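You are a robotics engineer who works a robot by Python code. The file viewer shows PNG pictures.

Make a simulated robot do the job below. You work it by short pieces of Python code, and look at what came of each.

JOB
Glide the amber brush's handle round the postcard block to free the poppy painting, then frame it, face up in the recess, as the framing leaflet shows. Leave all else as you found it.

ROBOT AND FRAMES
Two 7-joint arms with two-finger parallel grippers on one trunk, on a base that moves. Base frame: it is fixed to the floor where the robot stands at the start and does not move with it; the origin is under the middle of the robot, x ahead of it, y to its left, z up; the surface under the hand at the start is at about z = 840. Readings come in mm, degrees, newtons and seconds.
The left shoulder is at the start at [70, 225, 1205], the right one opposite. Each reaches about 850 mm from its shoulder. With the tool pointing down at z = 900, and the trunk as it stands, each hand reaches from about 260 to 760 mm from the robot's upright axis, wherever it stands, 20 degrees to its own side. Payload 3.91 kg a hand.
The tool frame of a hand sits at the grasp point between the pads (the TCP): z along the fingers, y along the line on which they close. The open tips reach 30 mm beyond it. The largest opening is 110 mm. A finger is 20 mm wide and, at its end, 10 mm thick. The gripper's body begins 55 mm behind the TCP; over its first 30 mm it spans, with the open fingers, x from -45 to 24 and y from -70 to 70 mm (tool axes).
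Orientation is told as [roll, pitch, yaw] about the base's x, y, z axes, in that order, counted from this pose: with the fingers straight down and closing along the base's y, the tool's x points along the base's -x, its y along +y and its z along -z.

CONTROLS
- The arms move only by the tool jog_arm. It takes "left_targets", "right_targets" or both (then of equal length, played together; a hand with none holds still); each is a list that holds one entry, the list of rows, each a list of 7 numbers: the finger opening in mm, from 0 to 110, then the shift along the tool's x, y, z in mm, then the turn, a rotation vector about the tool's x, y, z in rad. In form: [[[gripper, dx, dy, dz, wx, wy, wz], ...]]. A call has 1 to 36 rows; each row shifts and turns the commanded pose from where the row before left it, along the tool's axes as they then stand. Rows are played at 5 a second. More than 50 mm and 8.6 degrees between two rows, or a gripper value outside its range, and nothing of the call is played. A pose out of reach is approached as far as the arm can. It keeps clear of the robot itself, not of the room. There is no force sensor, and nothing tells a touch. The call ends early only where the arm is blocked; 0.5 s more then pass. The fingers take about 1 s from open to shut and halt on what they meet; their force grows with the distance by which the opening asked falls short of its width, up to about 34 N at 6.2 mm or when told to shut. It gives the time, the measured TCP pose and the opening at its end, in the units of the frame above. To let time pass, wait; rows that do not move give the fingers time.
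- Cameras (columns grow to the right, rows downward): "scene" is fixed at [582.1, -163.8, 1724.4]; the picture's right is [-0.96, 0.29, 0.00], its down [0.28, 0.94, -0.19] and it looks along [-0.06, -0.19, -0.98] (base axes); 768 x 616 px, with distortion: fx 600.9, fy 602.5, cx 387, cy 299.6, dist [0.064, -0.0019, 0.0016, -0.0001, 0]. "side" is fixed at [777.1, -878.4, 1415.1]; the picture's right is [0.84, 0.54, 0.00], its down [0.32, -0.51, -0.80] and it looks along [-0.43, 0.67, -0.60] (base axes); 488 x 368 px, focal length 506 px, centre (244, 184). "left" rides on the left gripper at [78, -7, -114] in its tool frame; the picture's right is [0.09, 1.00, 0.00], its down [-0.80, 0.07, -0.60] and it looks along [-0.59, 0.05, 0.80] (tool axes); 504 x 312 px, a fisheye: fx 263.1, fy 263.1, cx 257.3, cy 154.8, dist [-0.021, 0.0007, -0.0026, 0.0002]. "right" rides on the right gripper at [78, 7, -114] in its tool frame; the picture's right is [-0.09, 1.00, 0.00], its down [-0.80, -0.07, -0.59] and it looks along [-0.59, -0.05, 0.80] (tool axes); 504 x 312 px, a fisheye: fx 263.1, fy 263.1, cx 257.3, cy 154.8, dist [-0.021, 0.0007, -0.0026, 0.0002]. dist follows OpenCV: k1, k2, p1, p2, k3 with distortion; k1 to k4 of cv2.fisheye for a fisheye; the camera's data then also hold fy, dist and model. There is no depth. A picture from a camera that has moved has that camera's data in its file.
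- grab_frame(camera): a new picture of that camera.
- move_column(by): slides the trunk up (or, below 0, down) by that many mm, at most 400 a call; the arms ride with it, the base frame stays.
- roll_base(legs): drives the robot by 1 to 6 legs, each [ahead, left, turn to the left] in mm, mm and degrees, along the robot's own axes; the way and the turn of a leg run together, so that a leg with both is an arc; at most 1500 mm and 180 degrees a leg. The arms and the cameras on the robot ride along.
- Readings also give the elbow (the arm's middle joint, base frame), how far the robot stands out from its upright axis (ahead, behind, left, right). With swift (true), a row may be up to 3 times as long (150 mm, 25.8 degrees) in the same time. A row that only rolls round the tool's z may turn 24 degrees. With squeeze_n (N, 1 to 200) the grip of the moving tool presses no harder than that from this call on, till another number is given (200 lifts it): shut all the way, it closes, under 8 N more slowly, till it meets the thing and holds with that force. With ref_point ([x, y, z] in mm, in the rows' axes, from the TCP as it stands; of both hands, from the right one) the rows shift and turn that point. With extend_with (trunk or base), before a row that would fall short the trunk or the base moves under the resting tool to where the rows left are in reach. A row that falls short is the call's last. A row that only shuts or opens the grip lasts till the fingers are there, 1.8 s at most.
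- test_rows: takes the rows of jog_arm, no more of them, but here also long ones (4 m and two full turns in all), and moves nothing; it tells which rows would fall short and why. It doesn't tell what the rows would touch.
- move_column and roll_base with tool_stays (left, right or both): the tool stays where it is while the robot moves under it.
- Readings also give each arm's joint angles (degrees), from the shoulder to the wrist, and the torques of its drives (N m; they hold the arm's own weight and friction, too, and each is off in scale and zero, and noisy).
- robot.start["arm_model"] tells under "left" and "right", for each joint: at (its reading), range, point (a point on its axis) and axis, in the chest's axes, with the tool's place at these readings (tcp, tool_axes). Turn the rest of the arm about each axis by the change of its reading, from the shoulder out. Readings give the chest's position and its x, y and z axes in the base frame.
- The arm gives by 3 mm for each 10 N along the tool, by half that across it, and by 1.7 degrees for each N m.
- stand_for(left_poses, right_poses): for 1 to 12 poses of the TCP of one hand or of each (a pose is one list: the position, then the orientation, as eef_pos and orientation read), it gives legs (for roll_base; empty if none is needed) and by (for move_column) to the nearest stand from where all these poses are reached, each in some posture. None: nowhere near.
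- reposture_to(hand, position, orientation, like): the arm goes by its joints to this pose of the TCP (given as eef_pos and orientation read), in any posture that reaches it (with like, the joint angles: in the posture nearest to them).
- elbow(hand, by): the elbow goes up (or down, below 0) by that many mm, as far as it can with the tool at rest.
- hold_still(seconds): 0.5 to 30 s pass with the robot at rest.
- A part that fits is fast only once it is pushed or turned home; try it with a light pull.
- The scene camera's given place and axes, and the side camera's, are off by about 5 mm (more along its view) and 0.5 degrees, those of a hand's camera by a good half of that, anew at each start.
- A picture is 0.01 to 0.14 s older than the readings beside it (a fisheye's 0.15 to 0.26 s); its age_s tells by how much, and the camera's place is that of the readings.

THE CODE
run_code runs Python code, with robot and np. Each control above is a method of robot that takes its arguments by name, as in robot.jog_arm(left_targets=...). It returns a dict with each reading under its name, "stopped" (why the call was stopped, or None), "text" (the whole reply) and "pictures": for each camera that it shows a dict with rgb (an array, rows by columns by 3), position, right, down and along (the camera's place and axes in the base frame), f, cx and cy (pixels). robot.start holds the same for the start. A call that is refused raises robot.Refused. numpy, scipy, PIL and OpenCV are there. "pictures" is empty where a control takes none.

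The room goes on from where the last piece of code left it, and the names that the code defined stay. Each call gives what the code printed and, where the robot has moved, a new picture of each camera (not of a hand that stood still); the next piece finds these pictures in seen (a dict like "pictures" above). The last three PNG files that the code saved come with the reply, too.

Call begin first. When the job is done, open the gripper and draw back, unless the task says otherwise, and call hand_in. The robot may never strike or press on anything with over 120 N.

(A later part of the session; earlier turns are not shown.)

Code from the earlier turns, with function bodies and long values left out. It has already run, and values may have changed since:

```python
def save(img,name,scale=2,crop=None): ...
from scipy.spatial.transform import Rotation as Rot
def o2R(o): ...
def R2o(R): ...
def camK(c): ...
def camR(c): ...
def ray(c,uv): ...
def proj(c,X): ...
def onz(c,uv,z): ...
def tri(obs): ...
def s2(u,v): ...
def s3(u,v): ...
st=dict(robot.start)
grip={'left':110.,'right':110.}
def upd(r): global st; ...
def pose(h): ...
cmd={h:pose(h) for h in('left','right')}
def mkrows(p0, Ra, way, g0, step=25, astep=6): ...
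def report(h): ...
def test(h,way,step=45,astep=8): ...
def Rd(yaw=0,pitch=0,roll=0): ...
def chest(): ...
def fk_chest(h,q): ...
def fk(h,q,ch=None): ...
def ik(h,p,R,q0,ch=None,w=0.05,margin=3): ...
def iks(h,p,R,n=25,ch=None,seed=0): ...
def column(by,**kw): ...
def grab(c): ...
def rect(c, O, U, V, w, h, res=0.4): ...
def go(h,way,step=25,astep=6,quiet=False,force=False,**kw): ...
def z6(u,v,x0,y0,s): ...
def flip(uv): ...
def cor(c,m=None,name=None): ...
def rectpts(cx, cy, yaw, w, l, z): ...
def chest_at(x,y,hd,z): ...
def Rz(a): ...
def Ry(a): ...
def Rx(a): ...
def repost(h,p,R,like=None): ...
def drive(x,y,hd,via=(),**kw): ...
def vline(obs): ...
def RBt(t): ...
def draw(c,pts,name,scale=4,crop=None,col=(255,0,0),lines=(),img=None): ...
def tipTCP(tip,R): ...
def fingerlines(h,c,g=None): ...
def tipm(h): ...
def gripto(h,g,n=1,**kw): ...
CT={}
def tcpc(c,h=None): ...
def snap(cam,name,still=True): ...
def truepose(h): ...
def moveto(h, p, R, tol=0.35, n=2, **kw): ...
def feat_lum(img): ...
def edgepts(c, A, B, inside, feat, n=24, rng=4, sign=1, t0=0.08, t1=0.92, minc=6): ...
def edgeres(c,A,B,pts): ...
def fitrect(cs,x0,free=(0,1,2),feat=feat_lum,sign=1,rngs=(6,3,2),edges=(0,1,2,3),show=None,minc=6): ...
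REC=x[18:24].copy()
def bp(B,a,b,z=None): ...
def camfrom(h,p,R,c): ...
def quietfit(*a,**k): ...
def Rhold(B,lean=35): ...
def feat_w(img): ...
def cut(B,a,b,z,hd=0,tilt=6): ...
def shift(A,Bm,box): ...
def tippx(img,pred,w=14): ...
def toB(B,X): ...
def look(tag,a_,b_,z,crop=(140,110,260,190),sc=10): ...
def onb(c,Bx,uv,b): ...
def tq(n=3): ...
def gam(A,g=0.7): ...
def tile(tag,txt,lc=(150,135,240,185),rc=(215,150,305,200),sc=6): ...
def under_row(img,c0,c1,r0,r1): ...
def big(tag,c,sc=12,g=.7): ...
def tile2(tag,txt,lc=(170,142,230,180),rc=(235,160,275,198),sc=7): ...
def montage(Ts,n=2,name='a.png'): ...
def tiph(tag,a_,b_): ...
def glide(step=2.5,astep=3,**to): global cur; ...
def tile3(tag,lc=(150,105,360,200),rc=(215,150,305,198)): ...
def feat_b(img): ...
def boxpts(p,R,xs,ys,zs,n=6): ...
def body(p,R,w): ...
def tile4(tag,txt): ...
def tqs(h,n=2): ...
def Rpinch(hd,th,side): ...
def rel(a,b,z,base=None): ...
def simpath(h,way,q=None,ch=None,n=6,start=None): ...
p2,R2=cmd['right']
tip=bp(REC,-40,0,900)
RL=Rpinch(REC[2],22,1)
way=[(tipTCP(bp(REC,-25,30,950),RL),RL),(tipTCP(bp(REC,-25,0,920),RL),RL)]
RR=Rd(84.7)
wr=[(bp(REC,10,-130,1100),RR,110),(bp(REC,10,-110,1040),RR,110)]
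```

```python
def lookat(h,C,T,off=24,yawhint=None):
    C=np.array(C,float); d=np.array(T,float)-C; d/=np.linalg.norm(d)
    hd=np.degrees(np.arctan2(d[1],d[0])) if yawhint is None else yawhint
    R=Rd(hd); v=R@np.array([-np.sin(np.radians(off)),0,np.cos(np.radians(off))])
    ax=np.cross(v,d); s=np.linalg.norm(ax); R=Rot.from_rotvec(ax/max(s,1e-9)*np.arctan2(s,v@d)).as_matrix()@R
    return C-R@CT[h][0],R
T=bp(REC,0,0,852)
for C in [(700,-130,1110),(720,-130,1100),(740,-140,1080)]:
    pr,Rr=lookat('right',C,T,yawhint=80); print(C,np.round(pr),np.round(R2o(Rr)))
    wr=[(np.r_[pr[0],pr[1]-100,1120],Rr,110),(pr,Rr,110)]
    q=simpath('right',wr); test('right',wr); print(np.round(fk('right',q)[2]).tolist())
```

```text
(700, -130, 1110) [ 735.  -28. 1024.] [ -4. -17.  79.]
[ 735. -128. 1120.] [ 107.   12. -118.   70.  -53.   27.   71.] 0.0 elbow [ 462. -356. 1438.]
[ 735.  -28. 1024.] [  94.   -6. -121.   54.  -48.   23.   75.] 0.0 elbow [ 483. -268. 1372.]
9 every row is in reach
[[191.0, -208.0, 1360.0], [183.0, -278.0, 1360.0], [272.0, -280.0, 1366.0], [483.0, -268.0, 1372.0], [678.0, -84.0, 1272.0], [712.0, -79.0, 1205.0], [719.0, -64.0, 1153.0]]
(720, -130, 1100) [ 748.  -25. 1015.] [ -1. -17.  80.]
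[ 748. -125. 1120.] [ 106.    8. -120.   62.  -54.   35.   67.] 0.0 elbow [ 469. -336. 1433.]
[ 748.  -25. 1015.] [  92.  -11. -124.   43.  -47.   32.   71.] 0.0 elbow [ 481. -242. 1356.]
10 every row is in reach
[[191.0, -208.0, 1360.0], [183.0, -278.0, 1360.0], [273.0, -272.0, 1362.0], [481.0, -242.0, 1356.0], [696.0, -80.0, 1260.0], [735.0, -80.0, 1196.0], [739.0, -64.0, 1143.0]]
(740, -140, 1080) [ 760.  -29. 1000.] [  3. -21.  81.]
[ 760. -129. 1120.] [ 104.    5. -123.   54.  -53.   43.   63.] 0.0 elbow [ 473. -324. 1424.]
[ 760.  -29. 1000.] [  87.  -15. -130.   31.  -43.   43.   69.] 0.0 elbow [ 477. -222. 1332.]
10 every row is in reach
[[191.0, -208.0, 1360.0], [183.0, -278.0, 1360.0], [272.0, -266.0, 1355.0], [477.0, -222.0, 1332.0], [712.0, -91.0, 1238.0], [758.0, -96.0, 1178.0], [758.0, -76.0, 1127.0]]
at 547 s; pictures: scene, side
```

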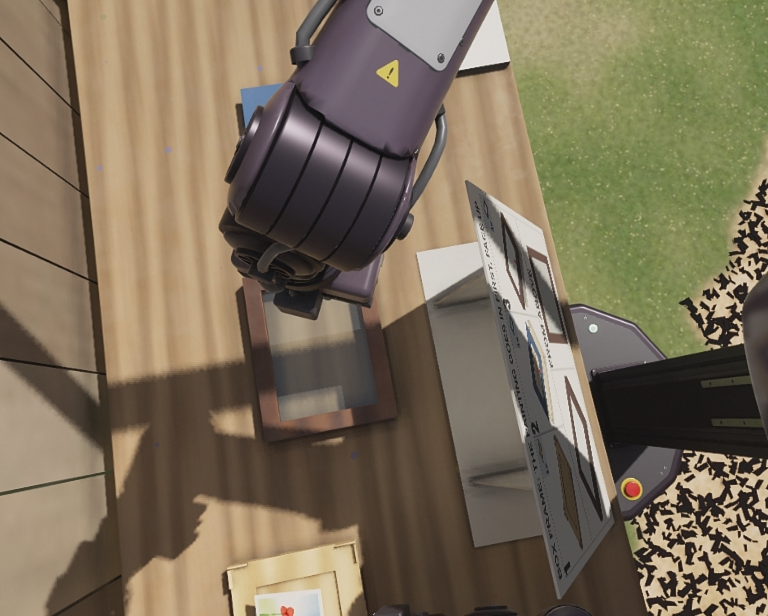

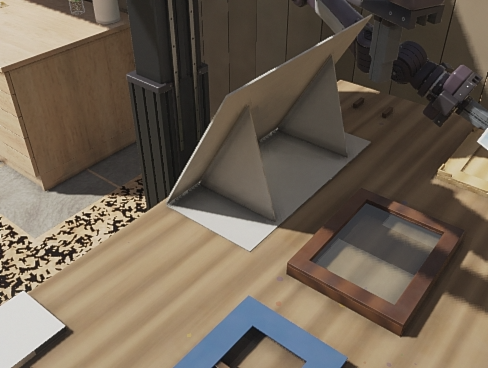

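```python
pr,Rr=lookat('right',(720,-130,1100),T,yawhint=80)
go('right',[(np.r_[pr[0],pr[1]-100,1120],Rr,110),(pr,Rr,110)])
c=snap('right','lay0'); c=cor(c)
def sheetC(p,R,over=18,droop=3):
    t=p+30*R[:,2]; z=R[:,2]; x=R[:,0]; n=-R[:,1] if R[2,1]>0 else R[:,1]
    return np.array([t-over*z-75*x,t+(100-over)*z-75*x+droop*n,t+(100-over)*z+75*x+droop*n,t-over*z+75*x])
S=sheetC(*pose('left')); C=rectpts(*REC)
draw(c,[],'a.png',6,(150,40,370,220),lines=[np.r_[S,S[:1]],np.r_[C,C[:1]]])
save(c['rgb'],'b.png',6,(150,40,370,220))
```

```text
right pos [ 750.8  -23.  1014.3] ori [ -0.7 -17.3  79.7] open 109.9 | cmd [ 747.9  -24.9 1014.6] [ -0.8 -17.3  79.7] | J [91.2, -10.6, -121.3, 42.2, -50.4, 30.3, 68.7] t 550.8 stopped None
at 551 s; pictures: scene, right, side, a.png, b.png
```

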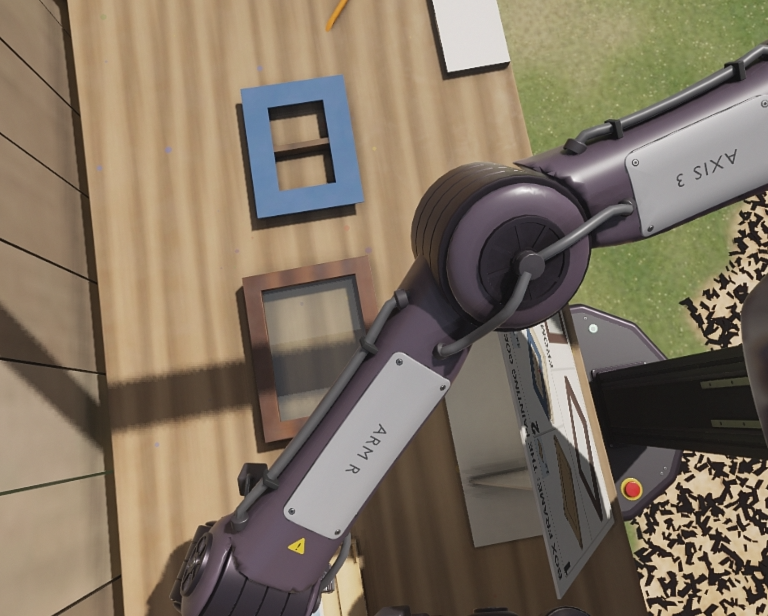

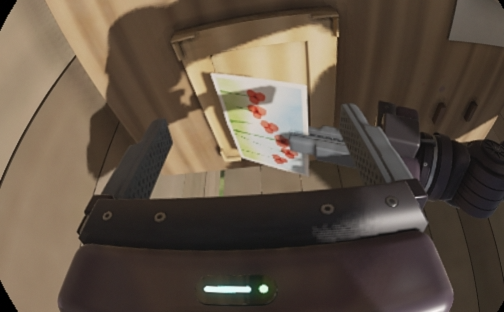

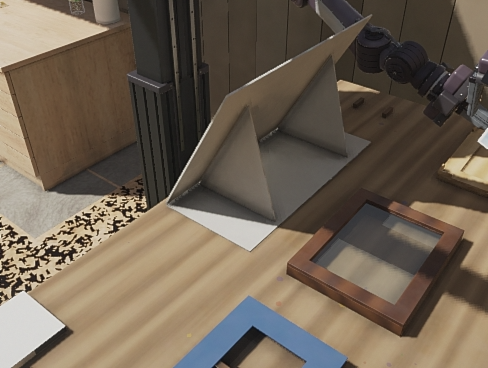

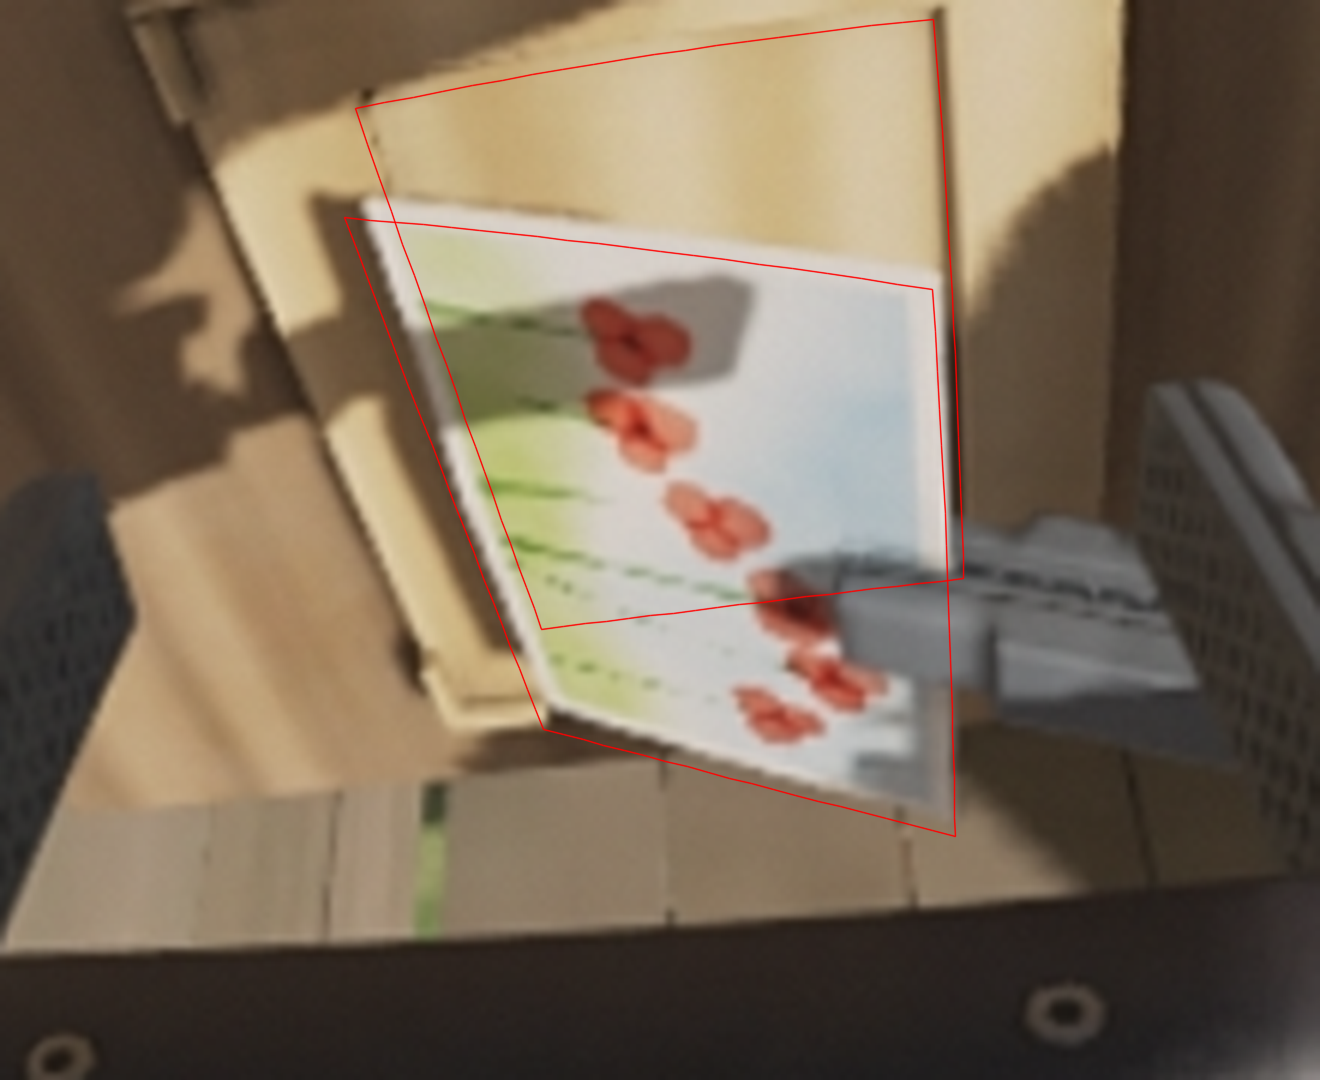

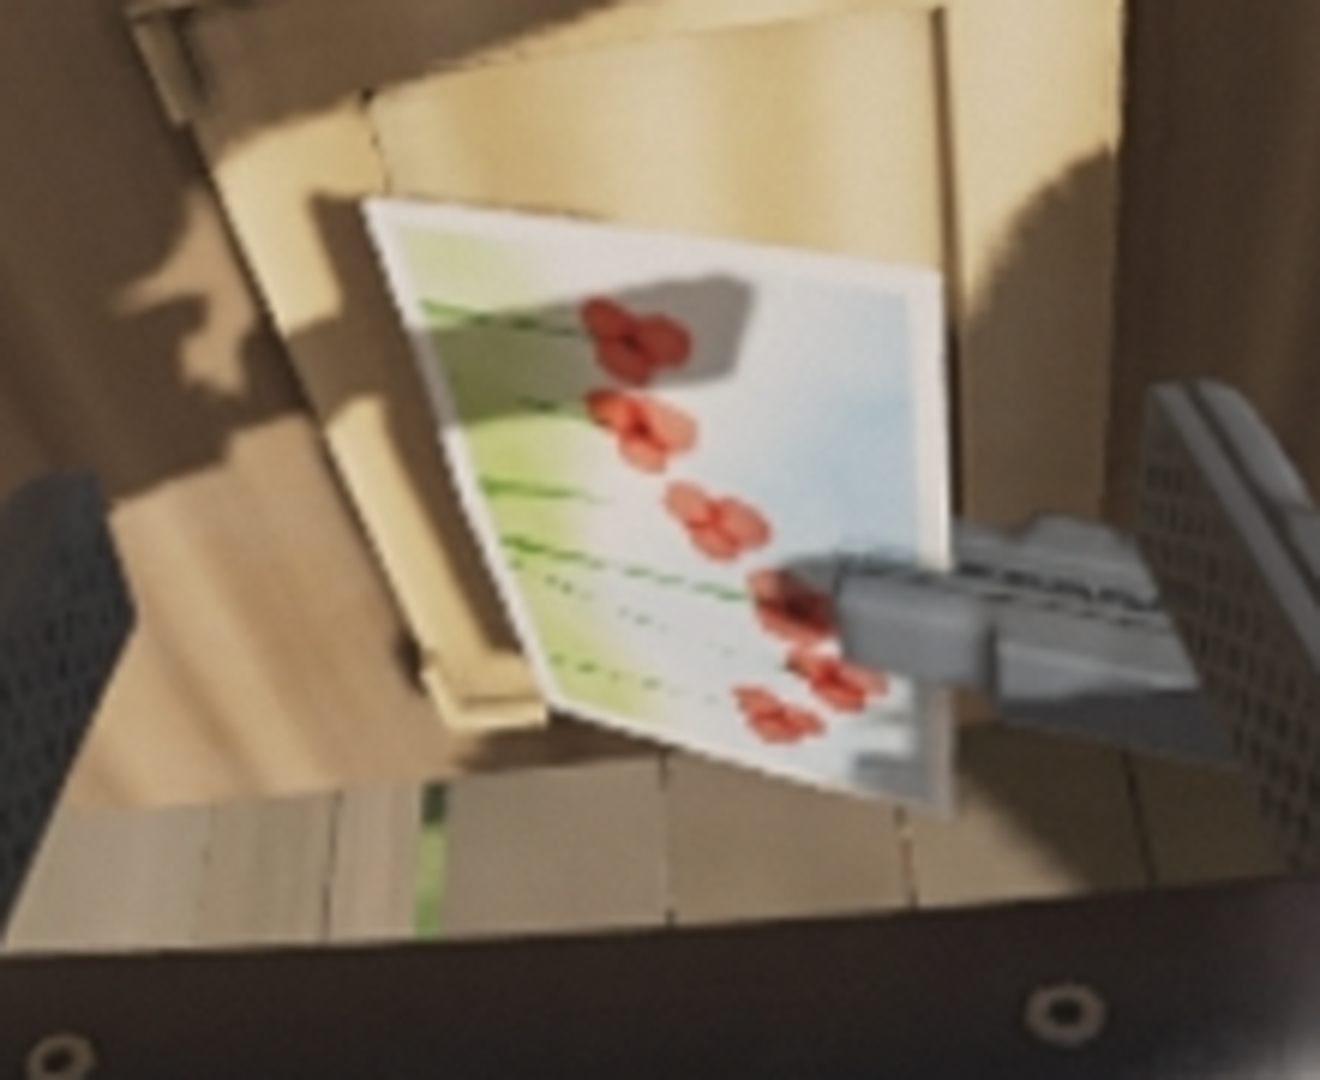

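```python
def offs(h,n=4):
    return np.mean([np.array(upd(robot.hold_still(seconds=0.5))[h+'_eef_pos']) for i in range(n)],0)-cmd[h][0]
go('left',[(tipTCP(bp(REC,-27,2,892),RL),RL)],step=6)
print(offs('left',2),tqs('left'))
c=cor(snap('right','lay1'))
S=sheetC(*pose('left')); 
save(c['rgb'],'b.png',8,(190,25,330,175))
c2=snap('left','lay1l',False); save(gam(c2['rgb'],.8),'a.png',4,(120,0,370,200))
```

```text
left pos [708.6  88.7 904.3] ori [ 67.6   0.  -95.3] open 1.5 | cmd [708.9  91.  903.2] [ 68.    0.  -95.3] | J [-8.0, 20.2, -26.4, 92.7, 23.2, -16.3, -70.2] t 553.4 stopped None
[-0.2 -1.8  0.9] [6.84, 1.86, 3.24, 8.54, 0.71, 0.9, 0.02]
at 556 s; pictures: scene, left, side, b.png, a.png
```

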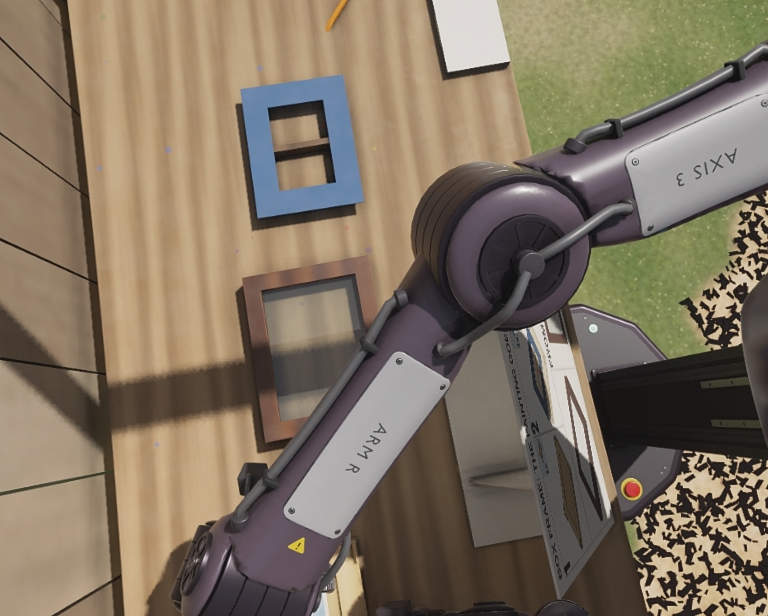

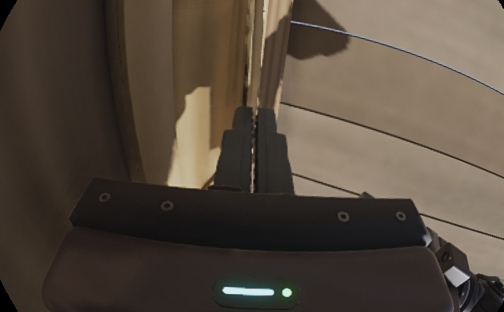

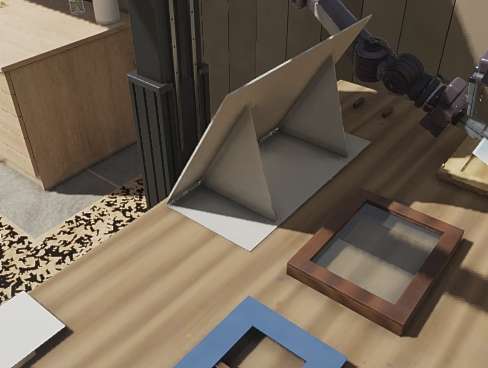

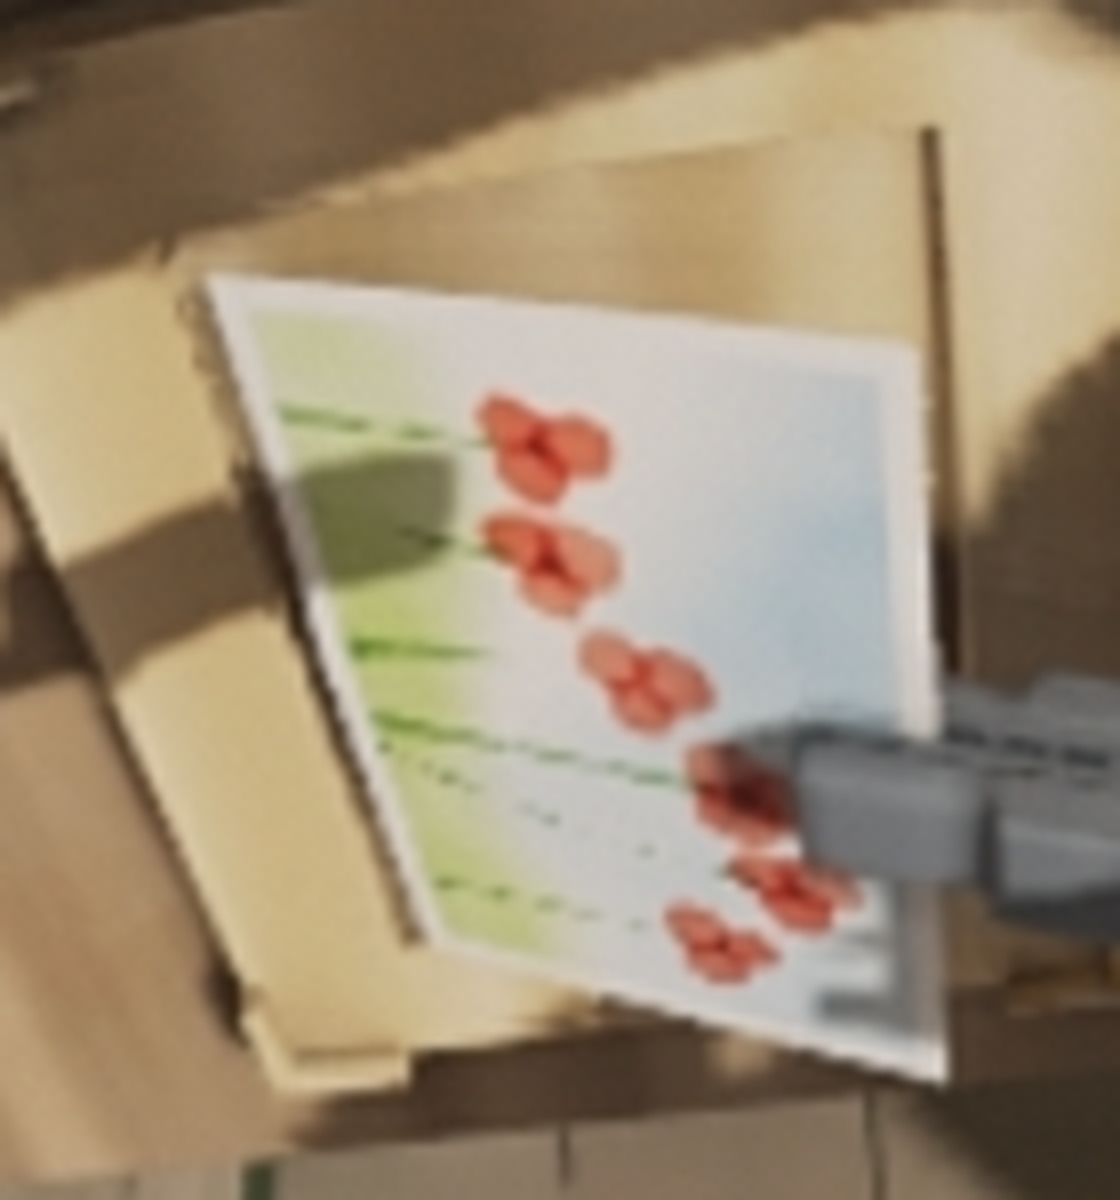

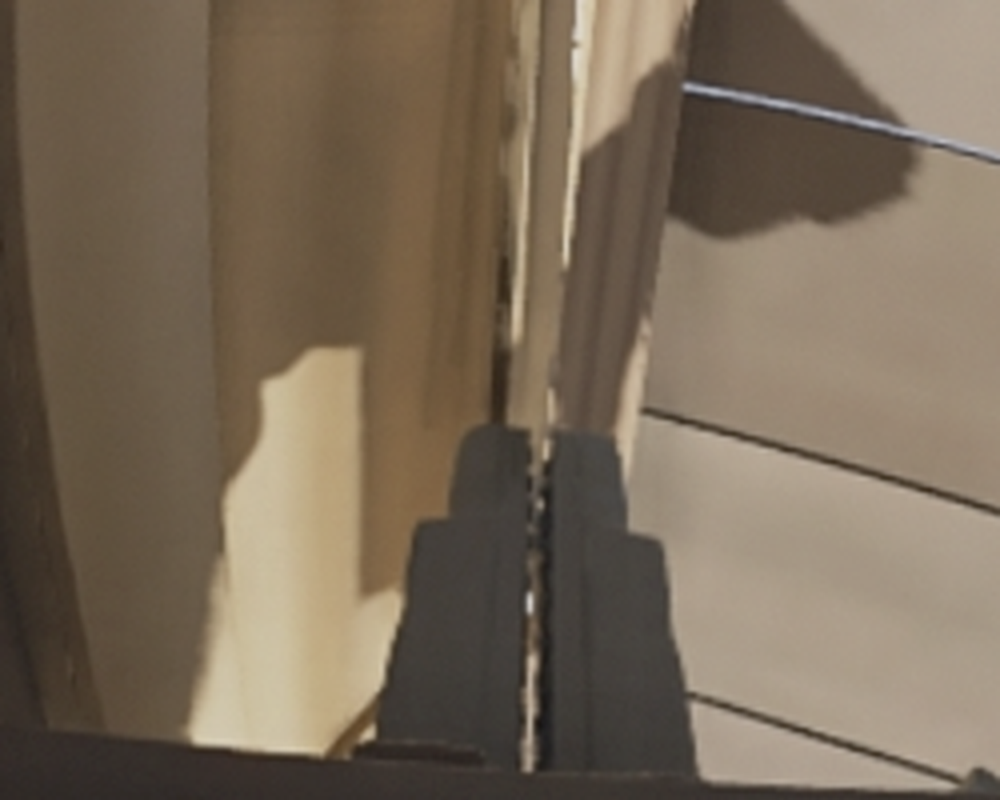

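```python
def uz(p,o,s): return (np.array(p,float)+.5)/s-.5+np.array(o[:2])
o=(190,25)
for n,p,z in [('rec FR',(165,247),852.4),('rec NR',(940,127),852.4),('rec FL',(402,945),852.4),('sh FR',(203,272),857),('sh FR',(203,272),854),('sh FL',(432,945),857),('sh FL',(432,945),854),('sh NR',(920,345),899),('sh NL',(948,1085),899)]:
    print(n,z,toB(REC,onz(c,uz(p,o,8),z)))
```

```text
rec FR 852.4 [[ 50.4 -80.2 852.4]]
rec NR 852.4 [[-54.9 -80.4 852.4]]
rec FL 852.4 [[ 51.8  73.7 852.4]]
sh FR 857 [[ 45.1 -77.7 857. ]]
sh FR 854 [[ 45.9 -75.9 854. ]]
sh FL 857 [[ 45.1  69.3 857. ]]
sh FL 854 [[ 45.9  72.9 854. ]]
sh NR 899 [[-44.8 -77.8 899. ]]
sh NL 899 [[-43.5  71.7 899. ]]
at 556 s; pictures: none, as the robot has not moved
```

```python
go('left',[(tipTCP(bp(REC,-25.5,2,888),RL),RL,0,2),(tipTCP(bp(REC,-25.5,2,883.5),RL),RL,0,1.5)])
c=cor(snap('right','lay2')); save(c['rgb'],'b.png',8,(190,25,330,175))
c2=snap('left','lay2l',False); save(gam(c2['rgb'],.8),'a.png',4,(120,0,370,200))
```

```text
left pos [711.4  88.5 896. ] ori [ 67.6   0.  -95.3] open 1.5 | cmd [710.4  90.9 894.7] [ 68.    0.  -95.3] | J [-7.2, 19.6, -26.7, 90.4, 23.2, -15.0, -69.9] t 557.4 stopped None
at 558 s; pictures: scene, left, side, b.png, a.png
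```

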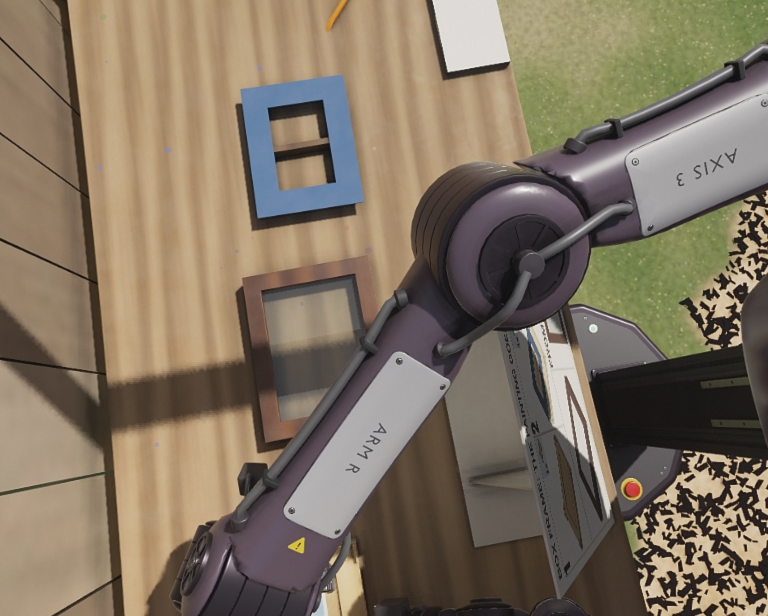

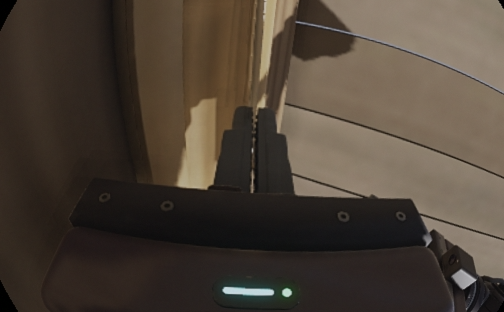

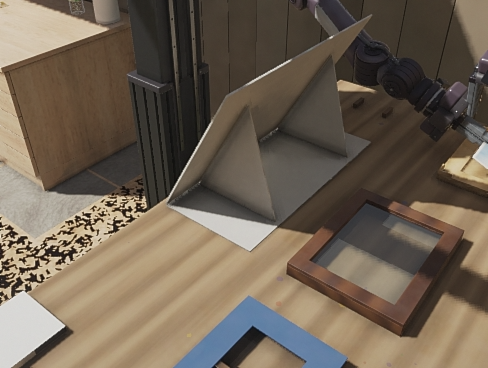

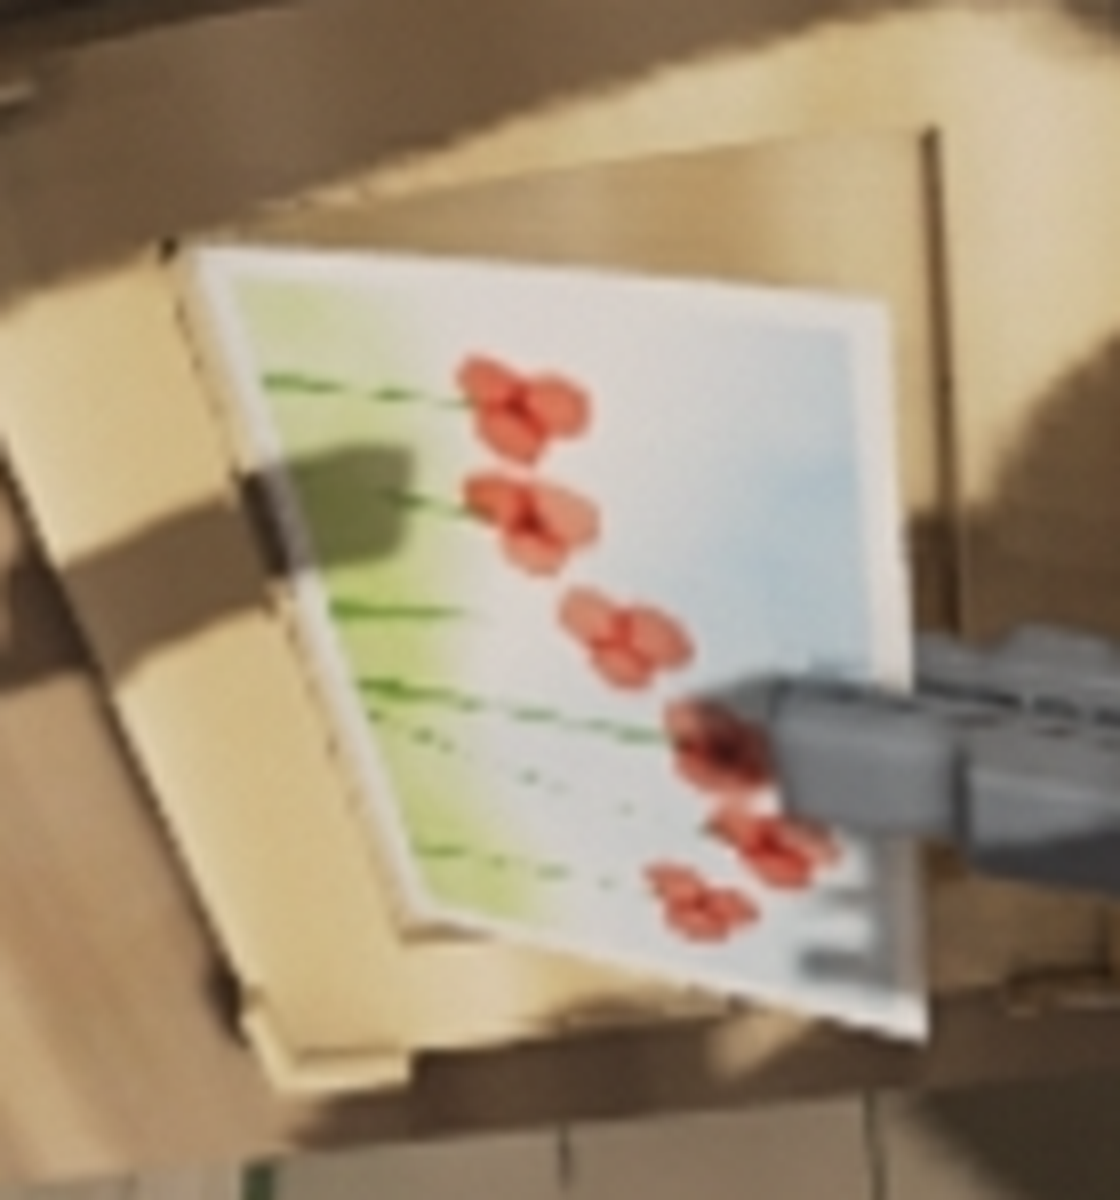

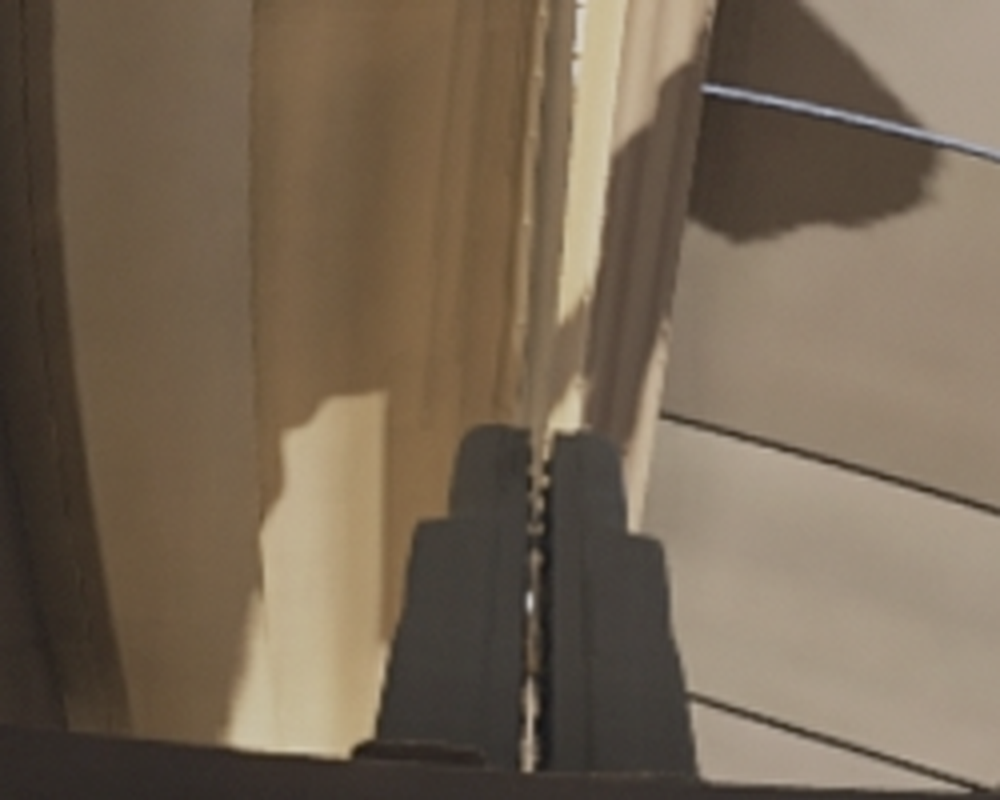

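```python
LEAF=np.array([[281,-363,840],[325,50,840],[475,35,1108],[430,-381,1108]],float)
_u,_v=np.meshgrid(np.linspace(0,1,60),np.linspace(0,1,40))
LP=((1-_v)[...,None]*((1-_u)[...,None]*LEAF[0]+_u[...,None]*LEAF[1])+_v[...,None]*((1-_u)[...,None]*LEAF[3]+_u[...,None]*LEAF[2])).reshape(-1,3)
def leafd(h,q,ch=None):
    p,R,P=fk(h,q,ch); P=np.r_[P[2:],[p]]
    S=np.concatenate([a+np.linspace(0,1,15)[:,None]*(b-a) for a,b in zip(P[:-1],P[1:])])
    d=np.linalg.norm(S[:,None]-LP[None],axis=2).min(1); i=d.argmin(); return round(d[i]),np.round(S[i]).tolist()
def padpose(a,z,th,g,b=2):
    R=Rpinch(REC[2],th,1); up=R[:,1] if R[2,1]>0 else -R[:,1]
    return tipTCP(bp(REC,a,b,z)+up*g/2,R),R
def aboutN(th,g,N=(-47.5,878.2)):
    return padpose(N[0]+18*np.cos(np.radians(th)),N[1]-18*np.sin(np.radians(th)),th,g)
print(leafd('left',st['left_joint angles']))
q=st['left_joint angles']
for P in [aboutN(22,26),aboutN(34,26),aboutN(42,26),padpose(-62,864,42,26)]:
    q,e=ik('left',*P,q); print(np.round(P[0],1),np.round(q),round(e,1),leafd('left',q))
print(cmd['left'][0])
```

```text
(93, [460.0, 120.0, 979.0])
[710.   90.9 894.7] [ -7.  20. -27.  90.  23. -14. -70.] 0.0 (95, [462.0, 121.0, 977.0])
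[713.5  90.6 895.7] [ -5.  20. -24.  94.  15. -31. -69.] 0.0 (104, [485.0, 126.0, 1008.0])
[716.   90.4 895.9] [ -3.  19. -21.  95.   8. -42. -67.] 0.0 (112, [487.0, 139.0, 1029.0])
[688.2  93.  893.7] [ -7.  20. -22.  99.  11. -41. -68.] 0.0 (102, [477.0, 132.0, 1024.0])
[710.4  90.9 894.7]
at 558 s; pictures: none, as the robot has not moved
```

```python
r=upd(robot.jog_arm(left_targets=[[[float(g),0,0,0,0,0,0] for g in (5,9,13,17,21,26,26)]])); grip['left']=26.
c=cor(snap('right','lay3')); a=c['rgb'][25:175,190:330]
go('left',[aboutN(32,26)+(26,),aboutN(42,26)+(26,)],step=3,astep=2)
c=cor(snap('right','lay4')); b=c['rgb'][25:175,190:330]
save(np.hstack([a,b]),'b.png',5.5)
c2=snap('left','lay4l',False); save(gam(c2['rgb'],.8),'a.png',4,(120,0,370,200))
```

```text
left pos [714.7  88.7 897.5] ori [ 48.1   0.  -95.2] open 26.2 | cmd [716.   90.4 895.9] [ 48.    0.  -95.3] | J [-3.0, 19.8, -21.6, 95.5, 8.5, -42.0, -66.0] t 562.5 stopped None
at 563 s; pictures: scene, left, side, b.png, a.png
```

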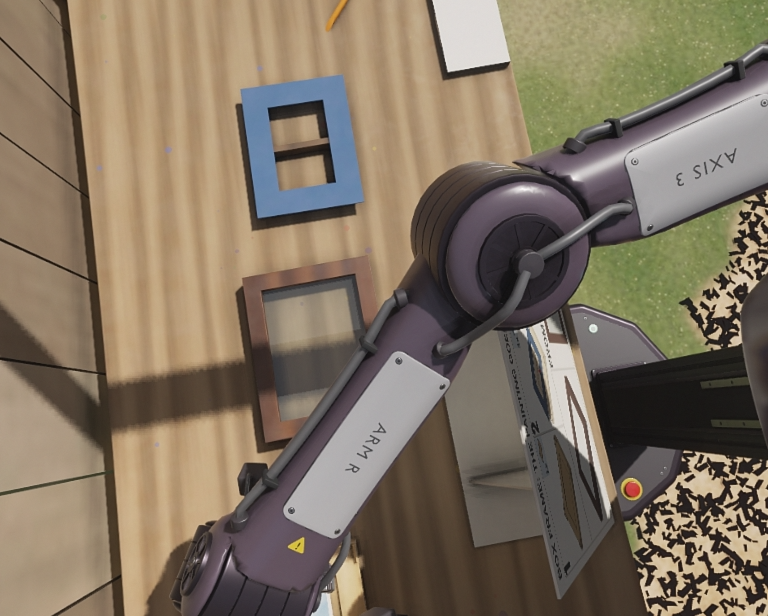

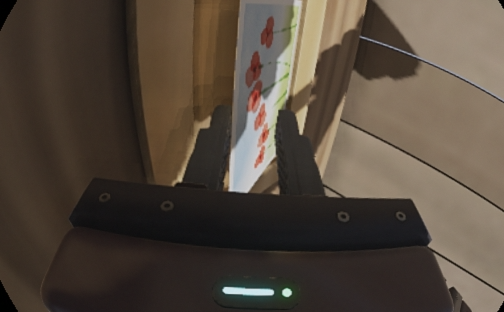

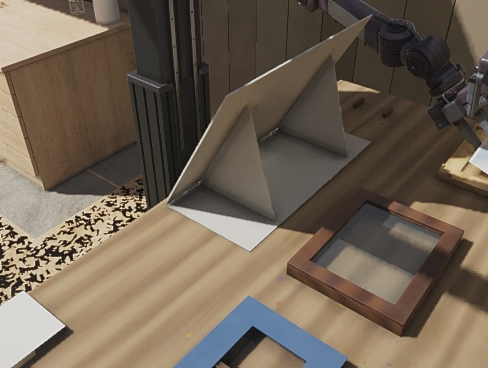

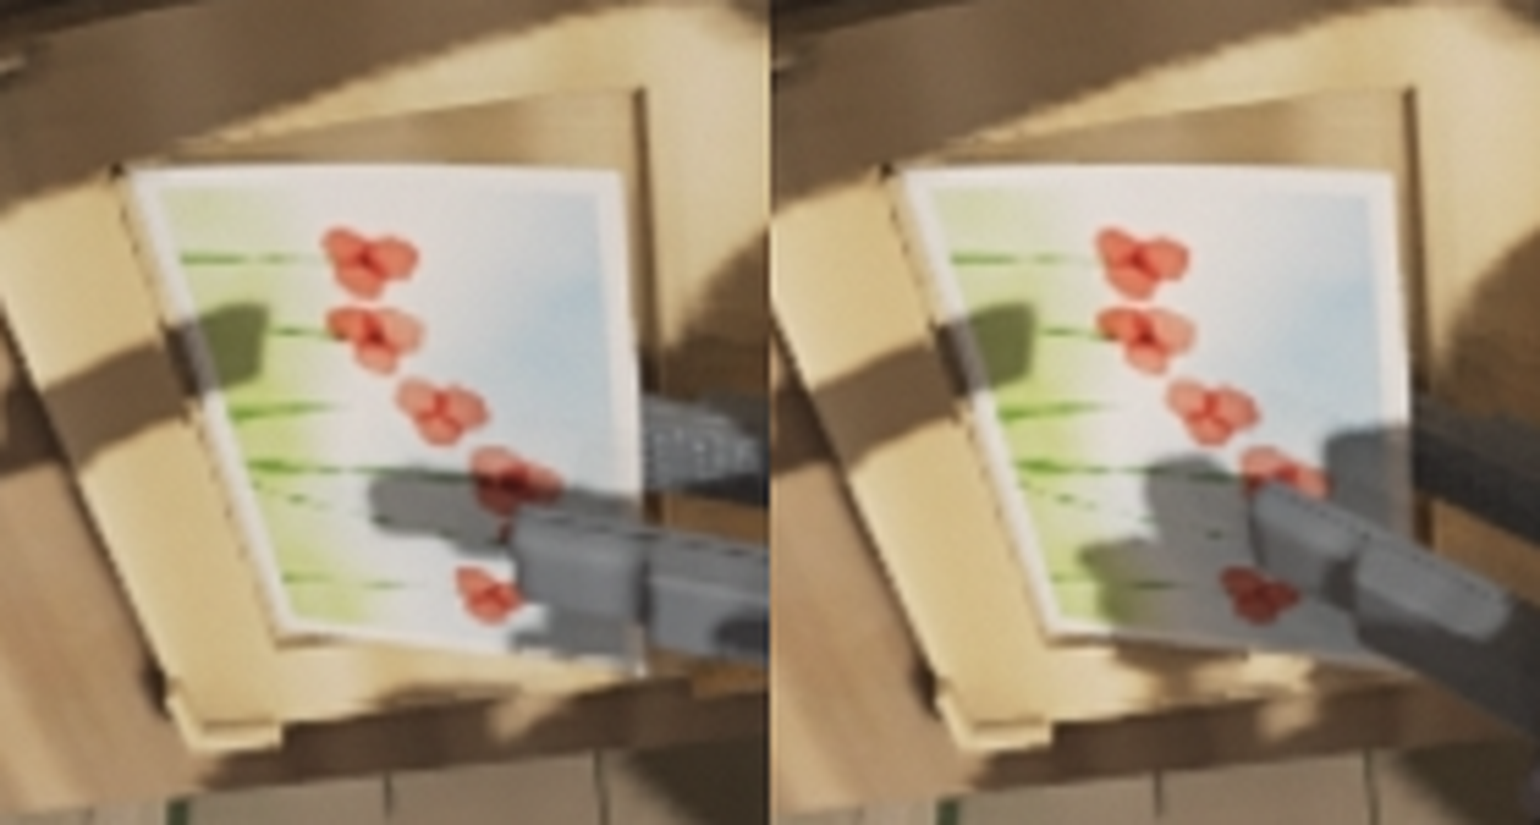

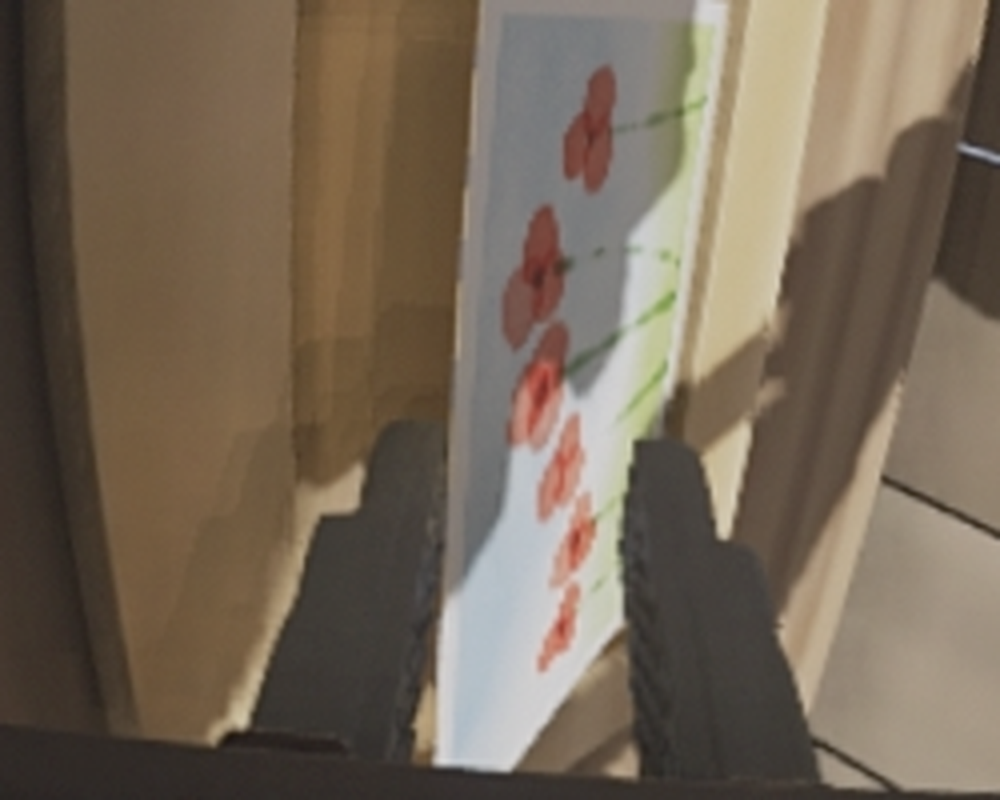

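```python
go('left',[padpose(-43,864,45,26)+(26,)],step=1.5,astep=1)
c=cor(snap('right','lay5')); b2=c['rgb'][25:175,190:330]
save(np.hstack([b,b2]),'b.png',5.5)
c2=snap('left','lay5l',False); save(gam(c2['rgb'],.8),'a.png',4,(120,0,370,200))
```

```text
left pos [706.   89.4 895.5] ori [ 45.    0.  -95.5] open 26.2 | cmd [708.7  91.1 894.4] [ 45.    0.  -95.3] | J [-3.4, 19.7, -20.6, 96.7, 6.0, -45.7, -65.2] t 564.5 stopped None
at 565 s; pictures: scene, left, side, b.png, a.png
```

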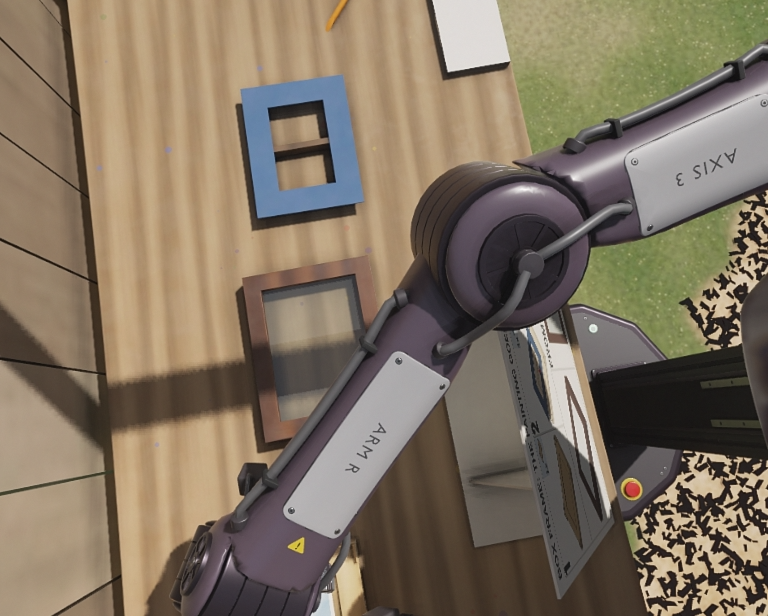

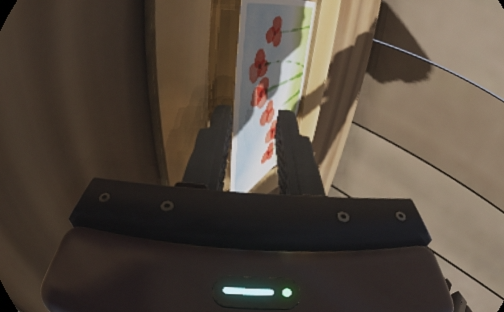

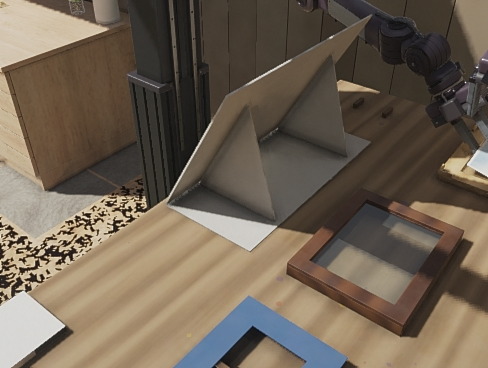

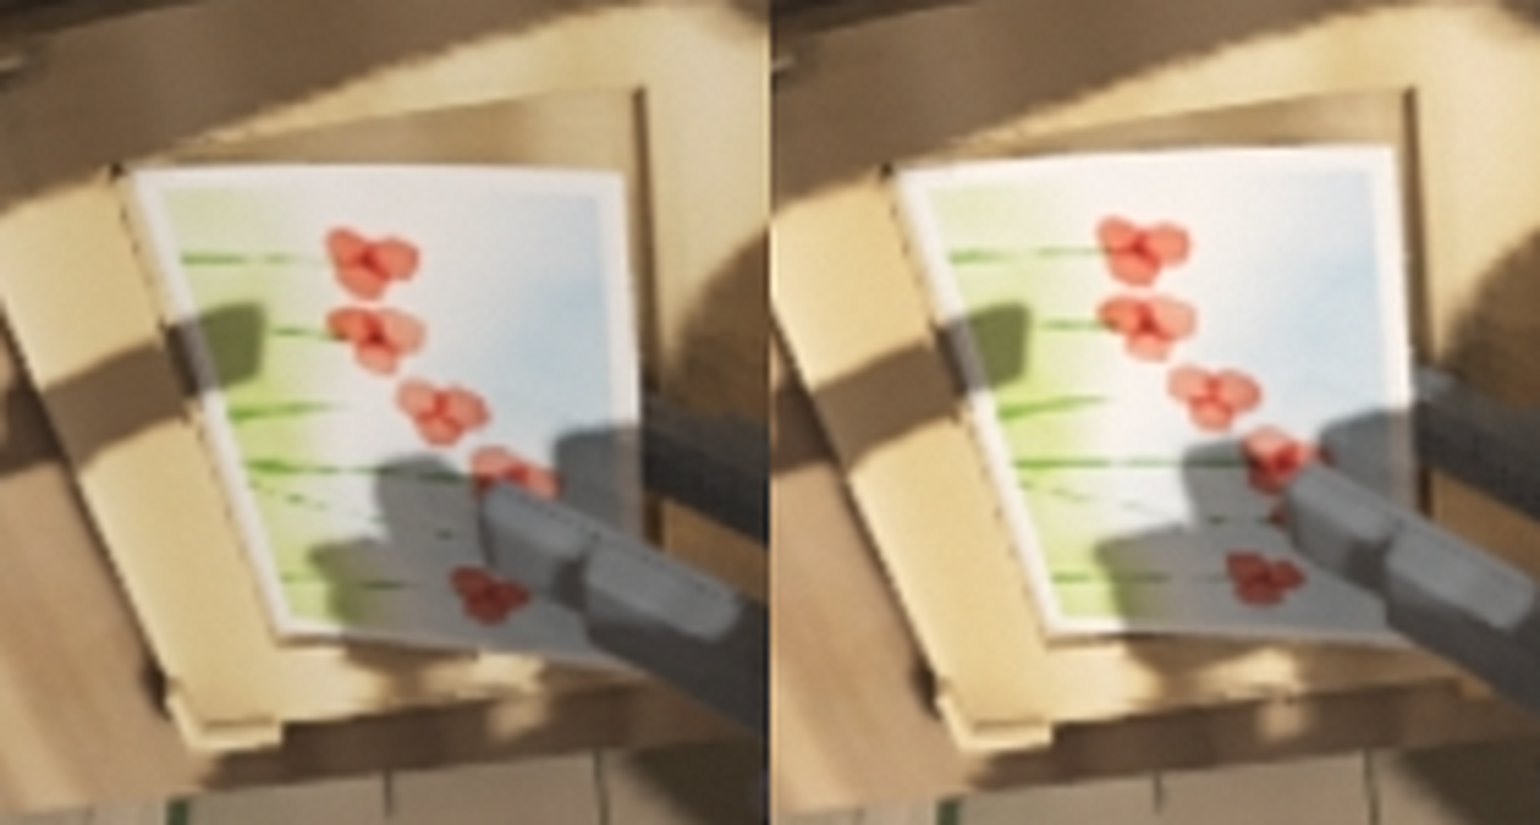

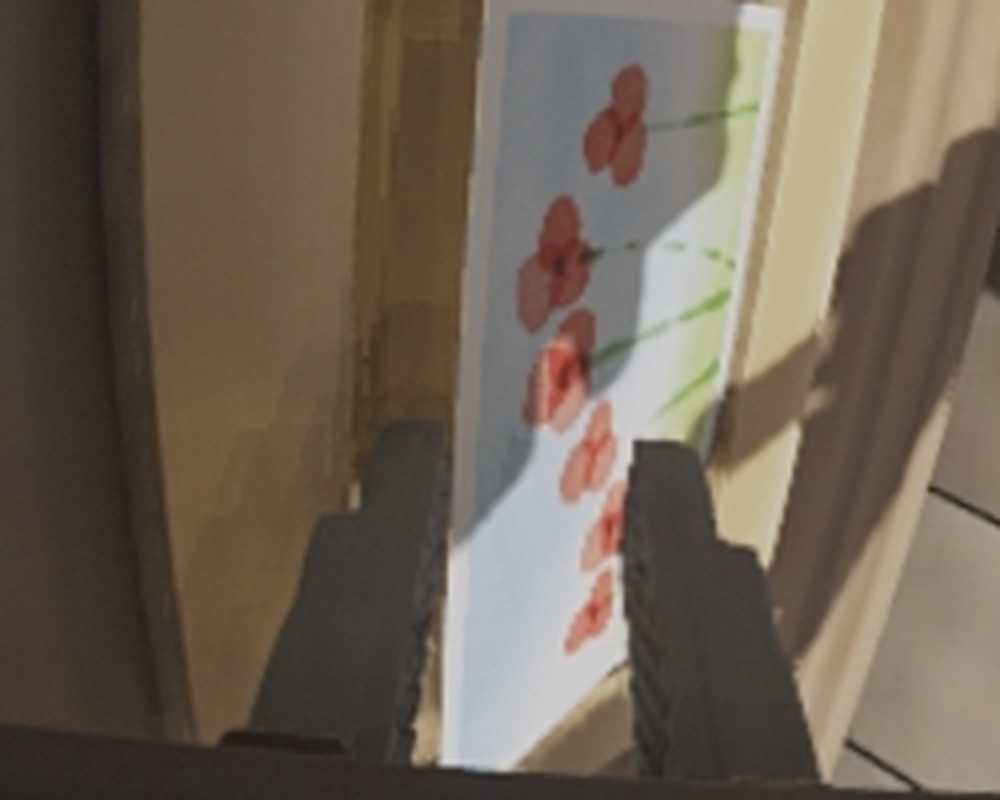

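```python
go('left',[padpose(-50,862.5,48,26)+(26,),padpose(-62,862.5,48,26)+(26,)],step=1.5,astep=1)
c=cor(snap('right','lay6')); b3=c['rgb'][25:175,190:330]
save(c['rgb'],'b.png',8,(190,25,330,175))
c2=snap('left','lay6l',False); save(gam(c2['rgb'],.8),'a.png',4,(120,0,370,200))
```

```text
left pos [691.3  89.8 892.8] ori [ 41.7   0.  -95.3] open 26.2 | cmd [691.4  92.7 893.5] [ 42.    0.  -95.3] | J [-5.2, 19.9, -19.3, 99.3, 3.6, -49.5, -64.0] t 567.6 stopped None
at 568 s; pictures: scene, left, side, b.png, a.png
```

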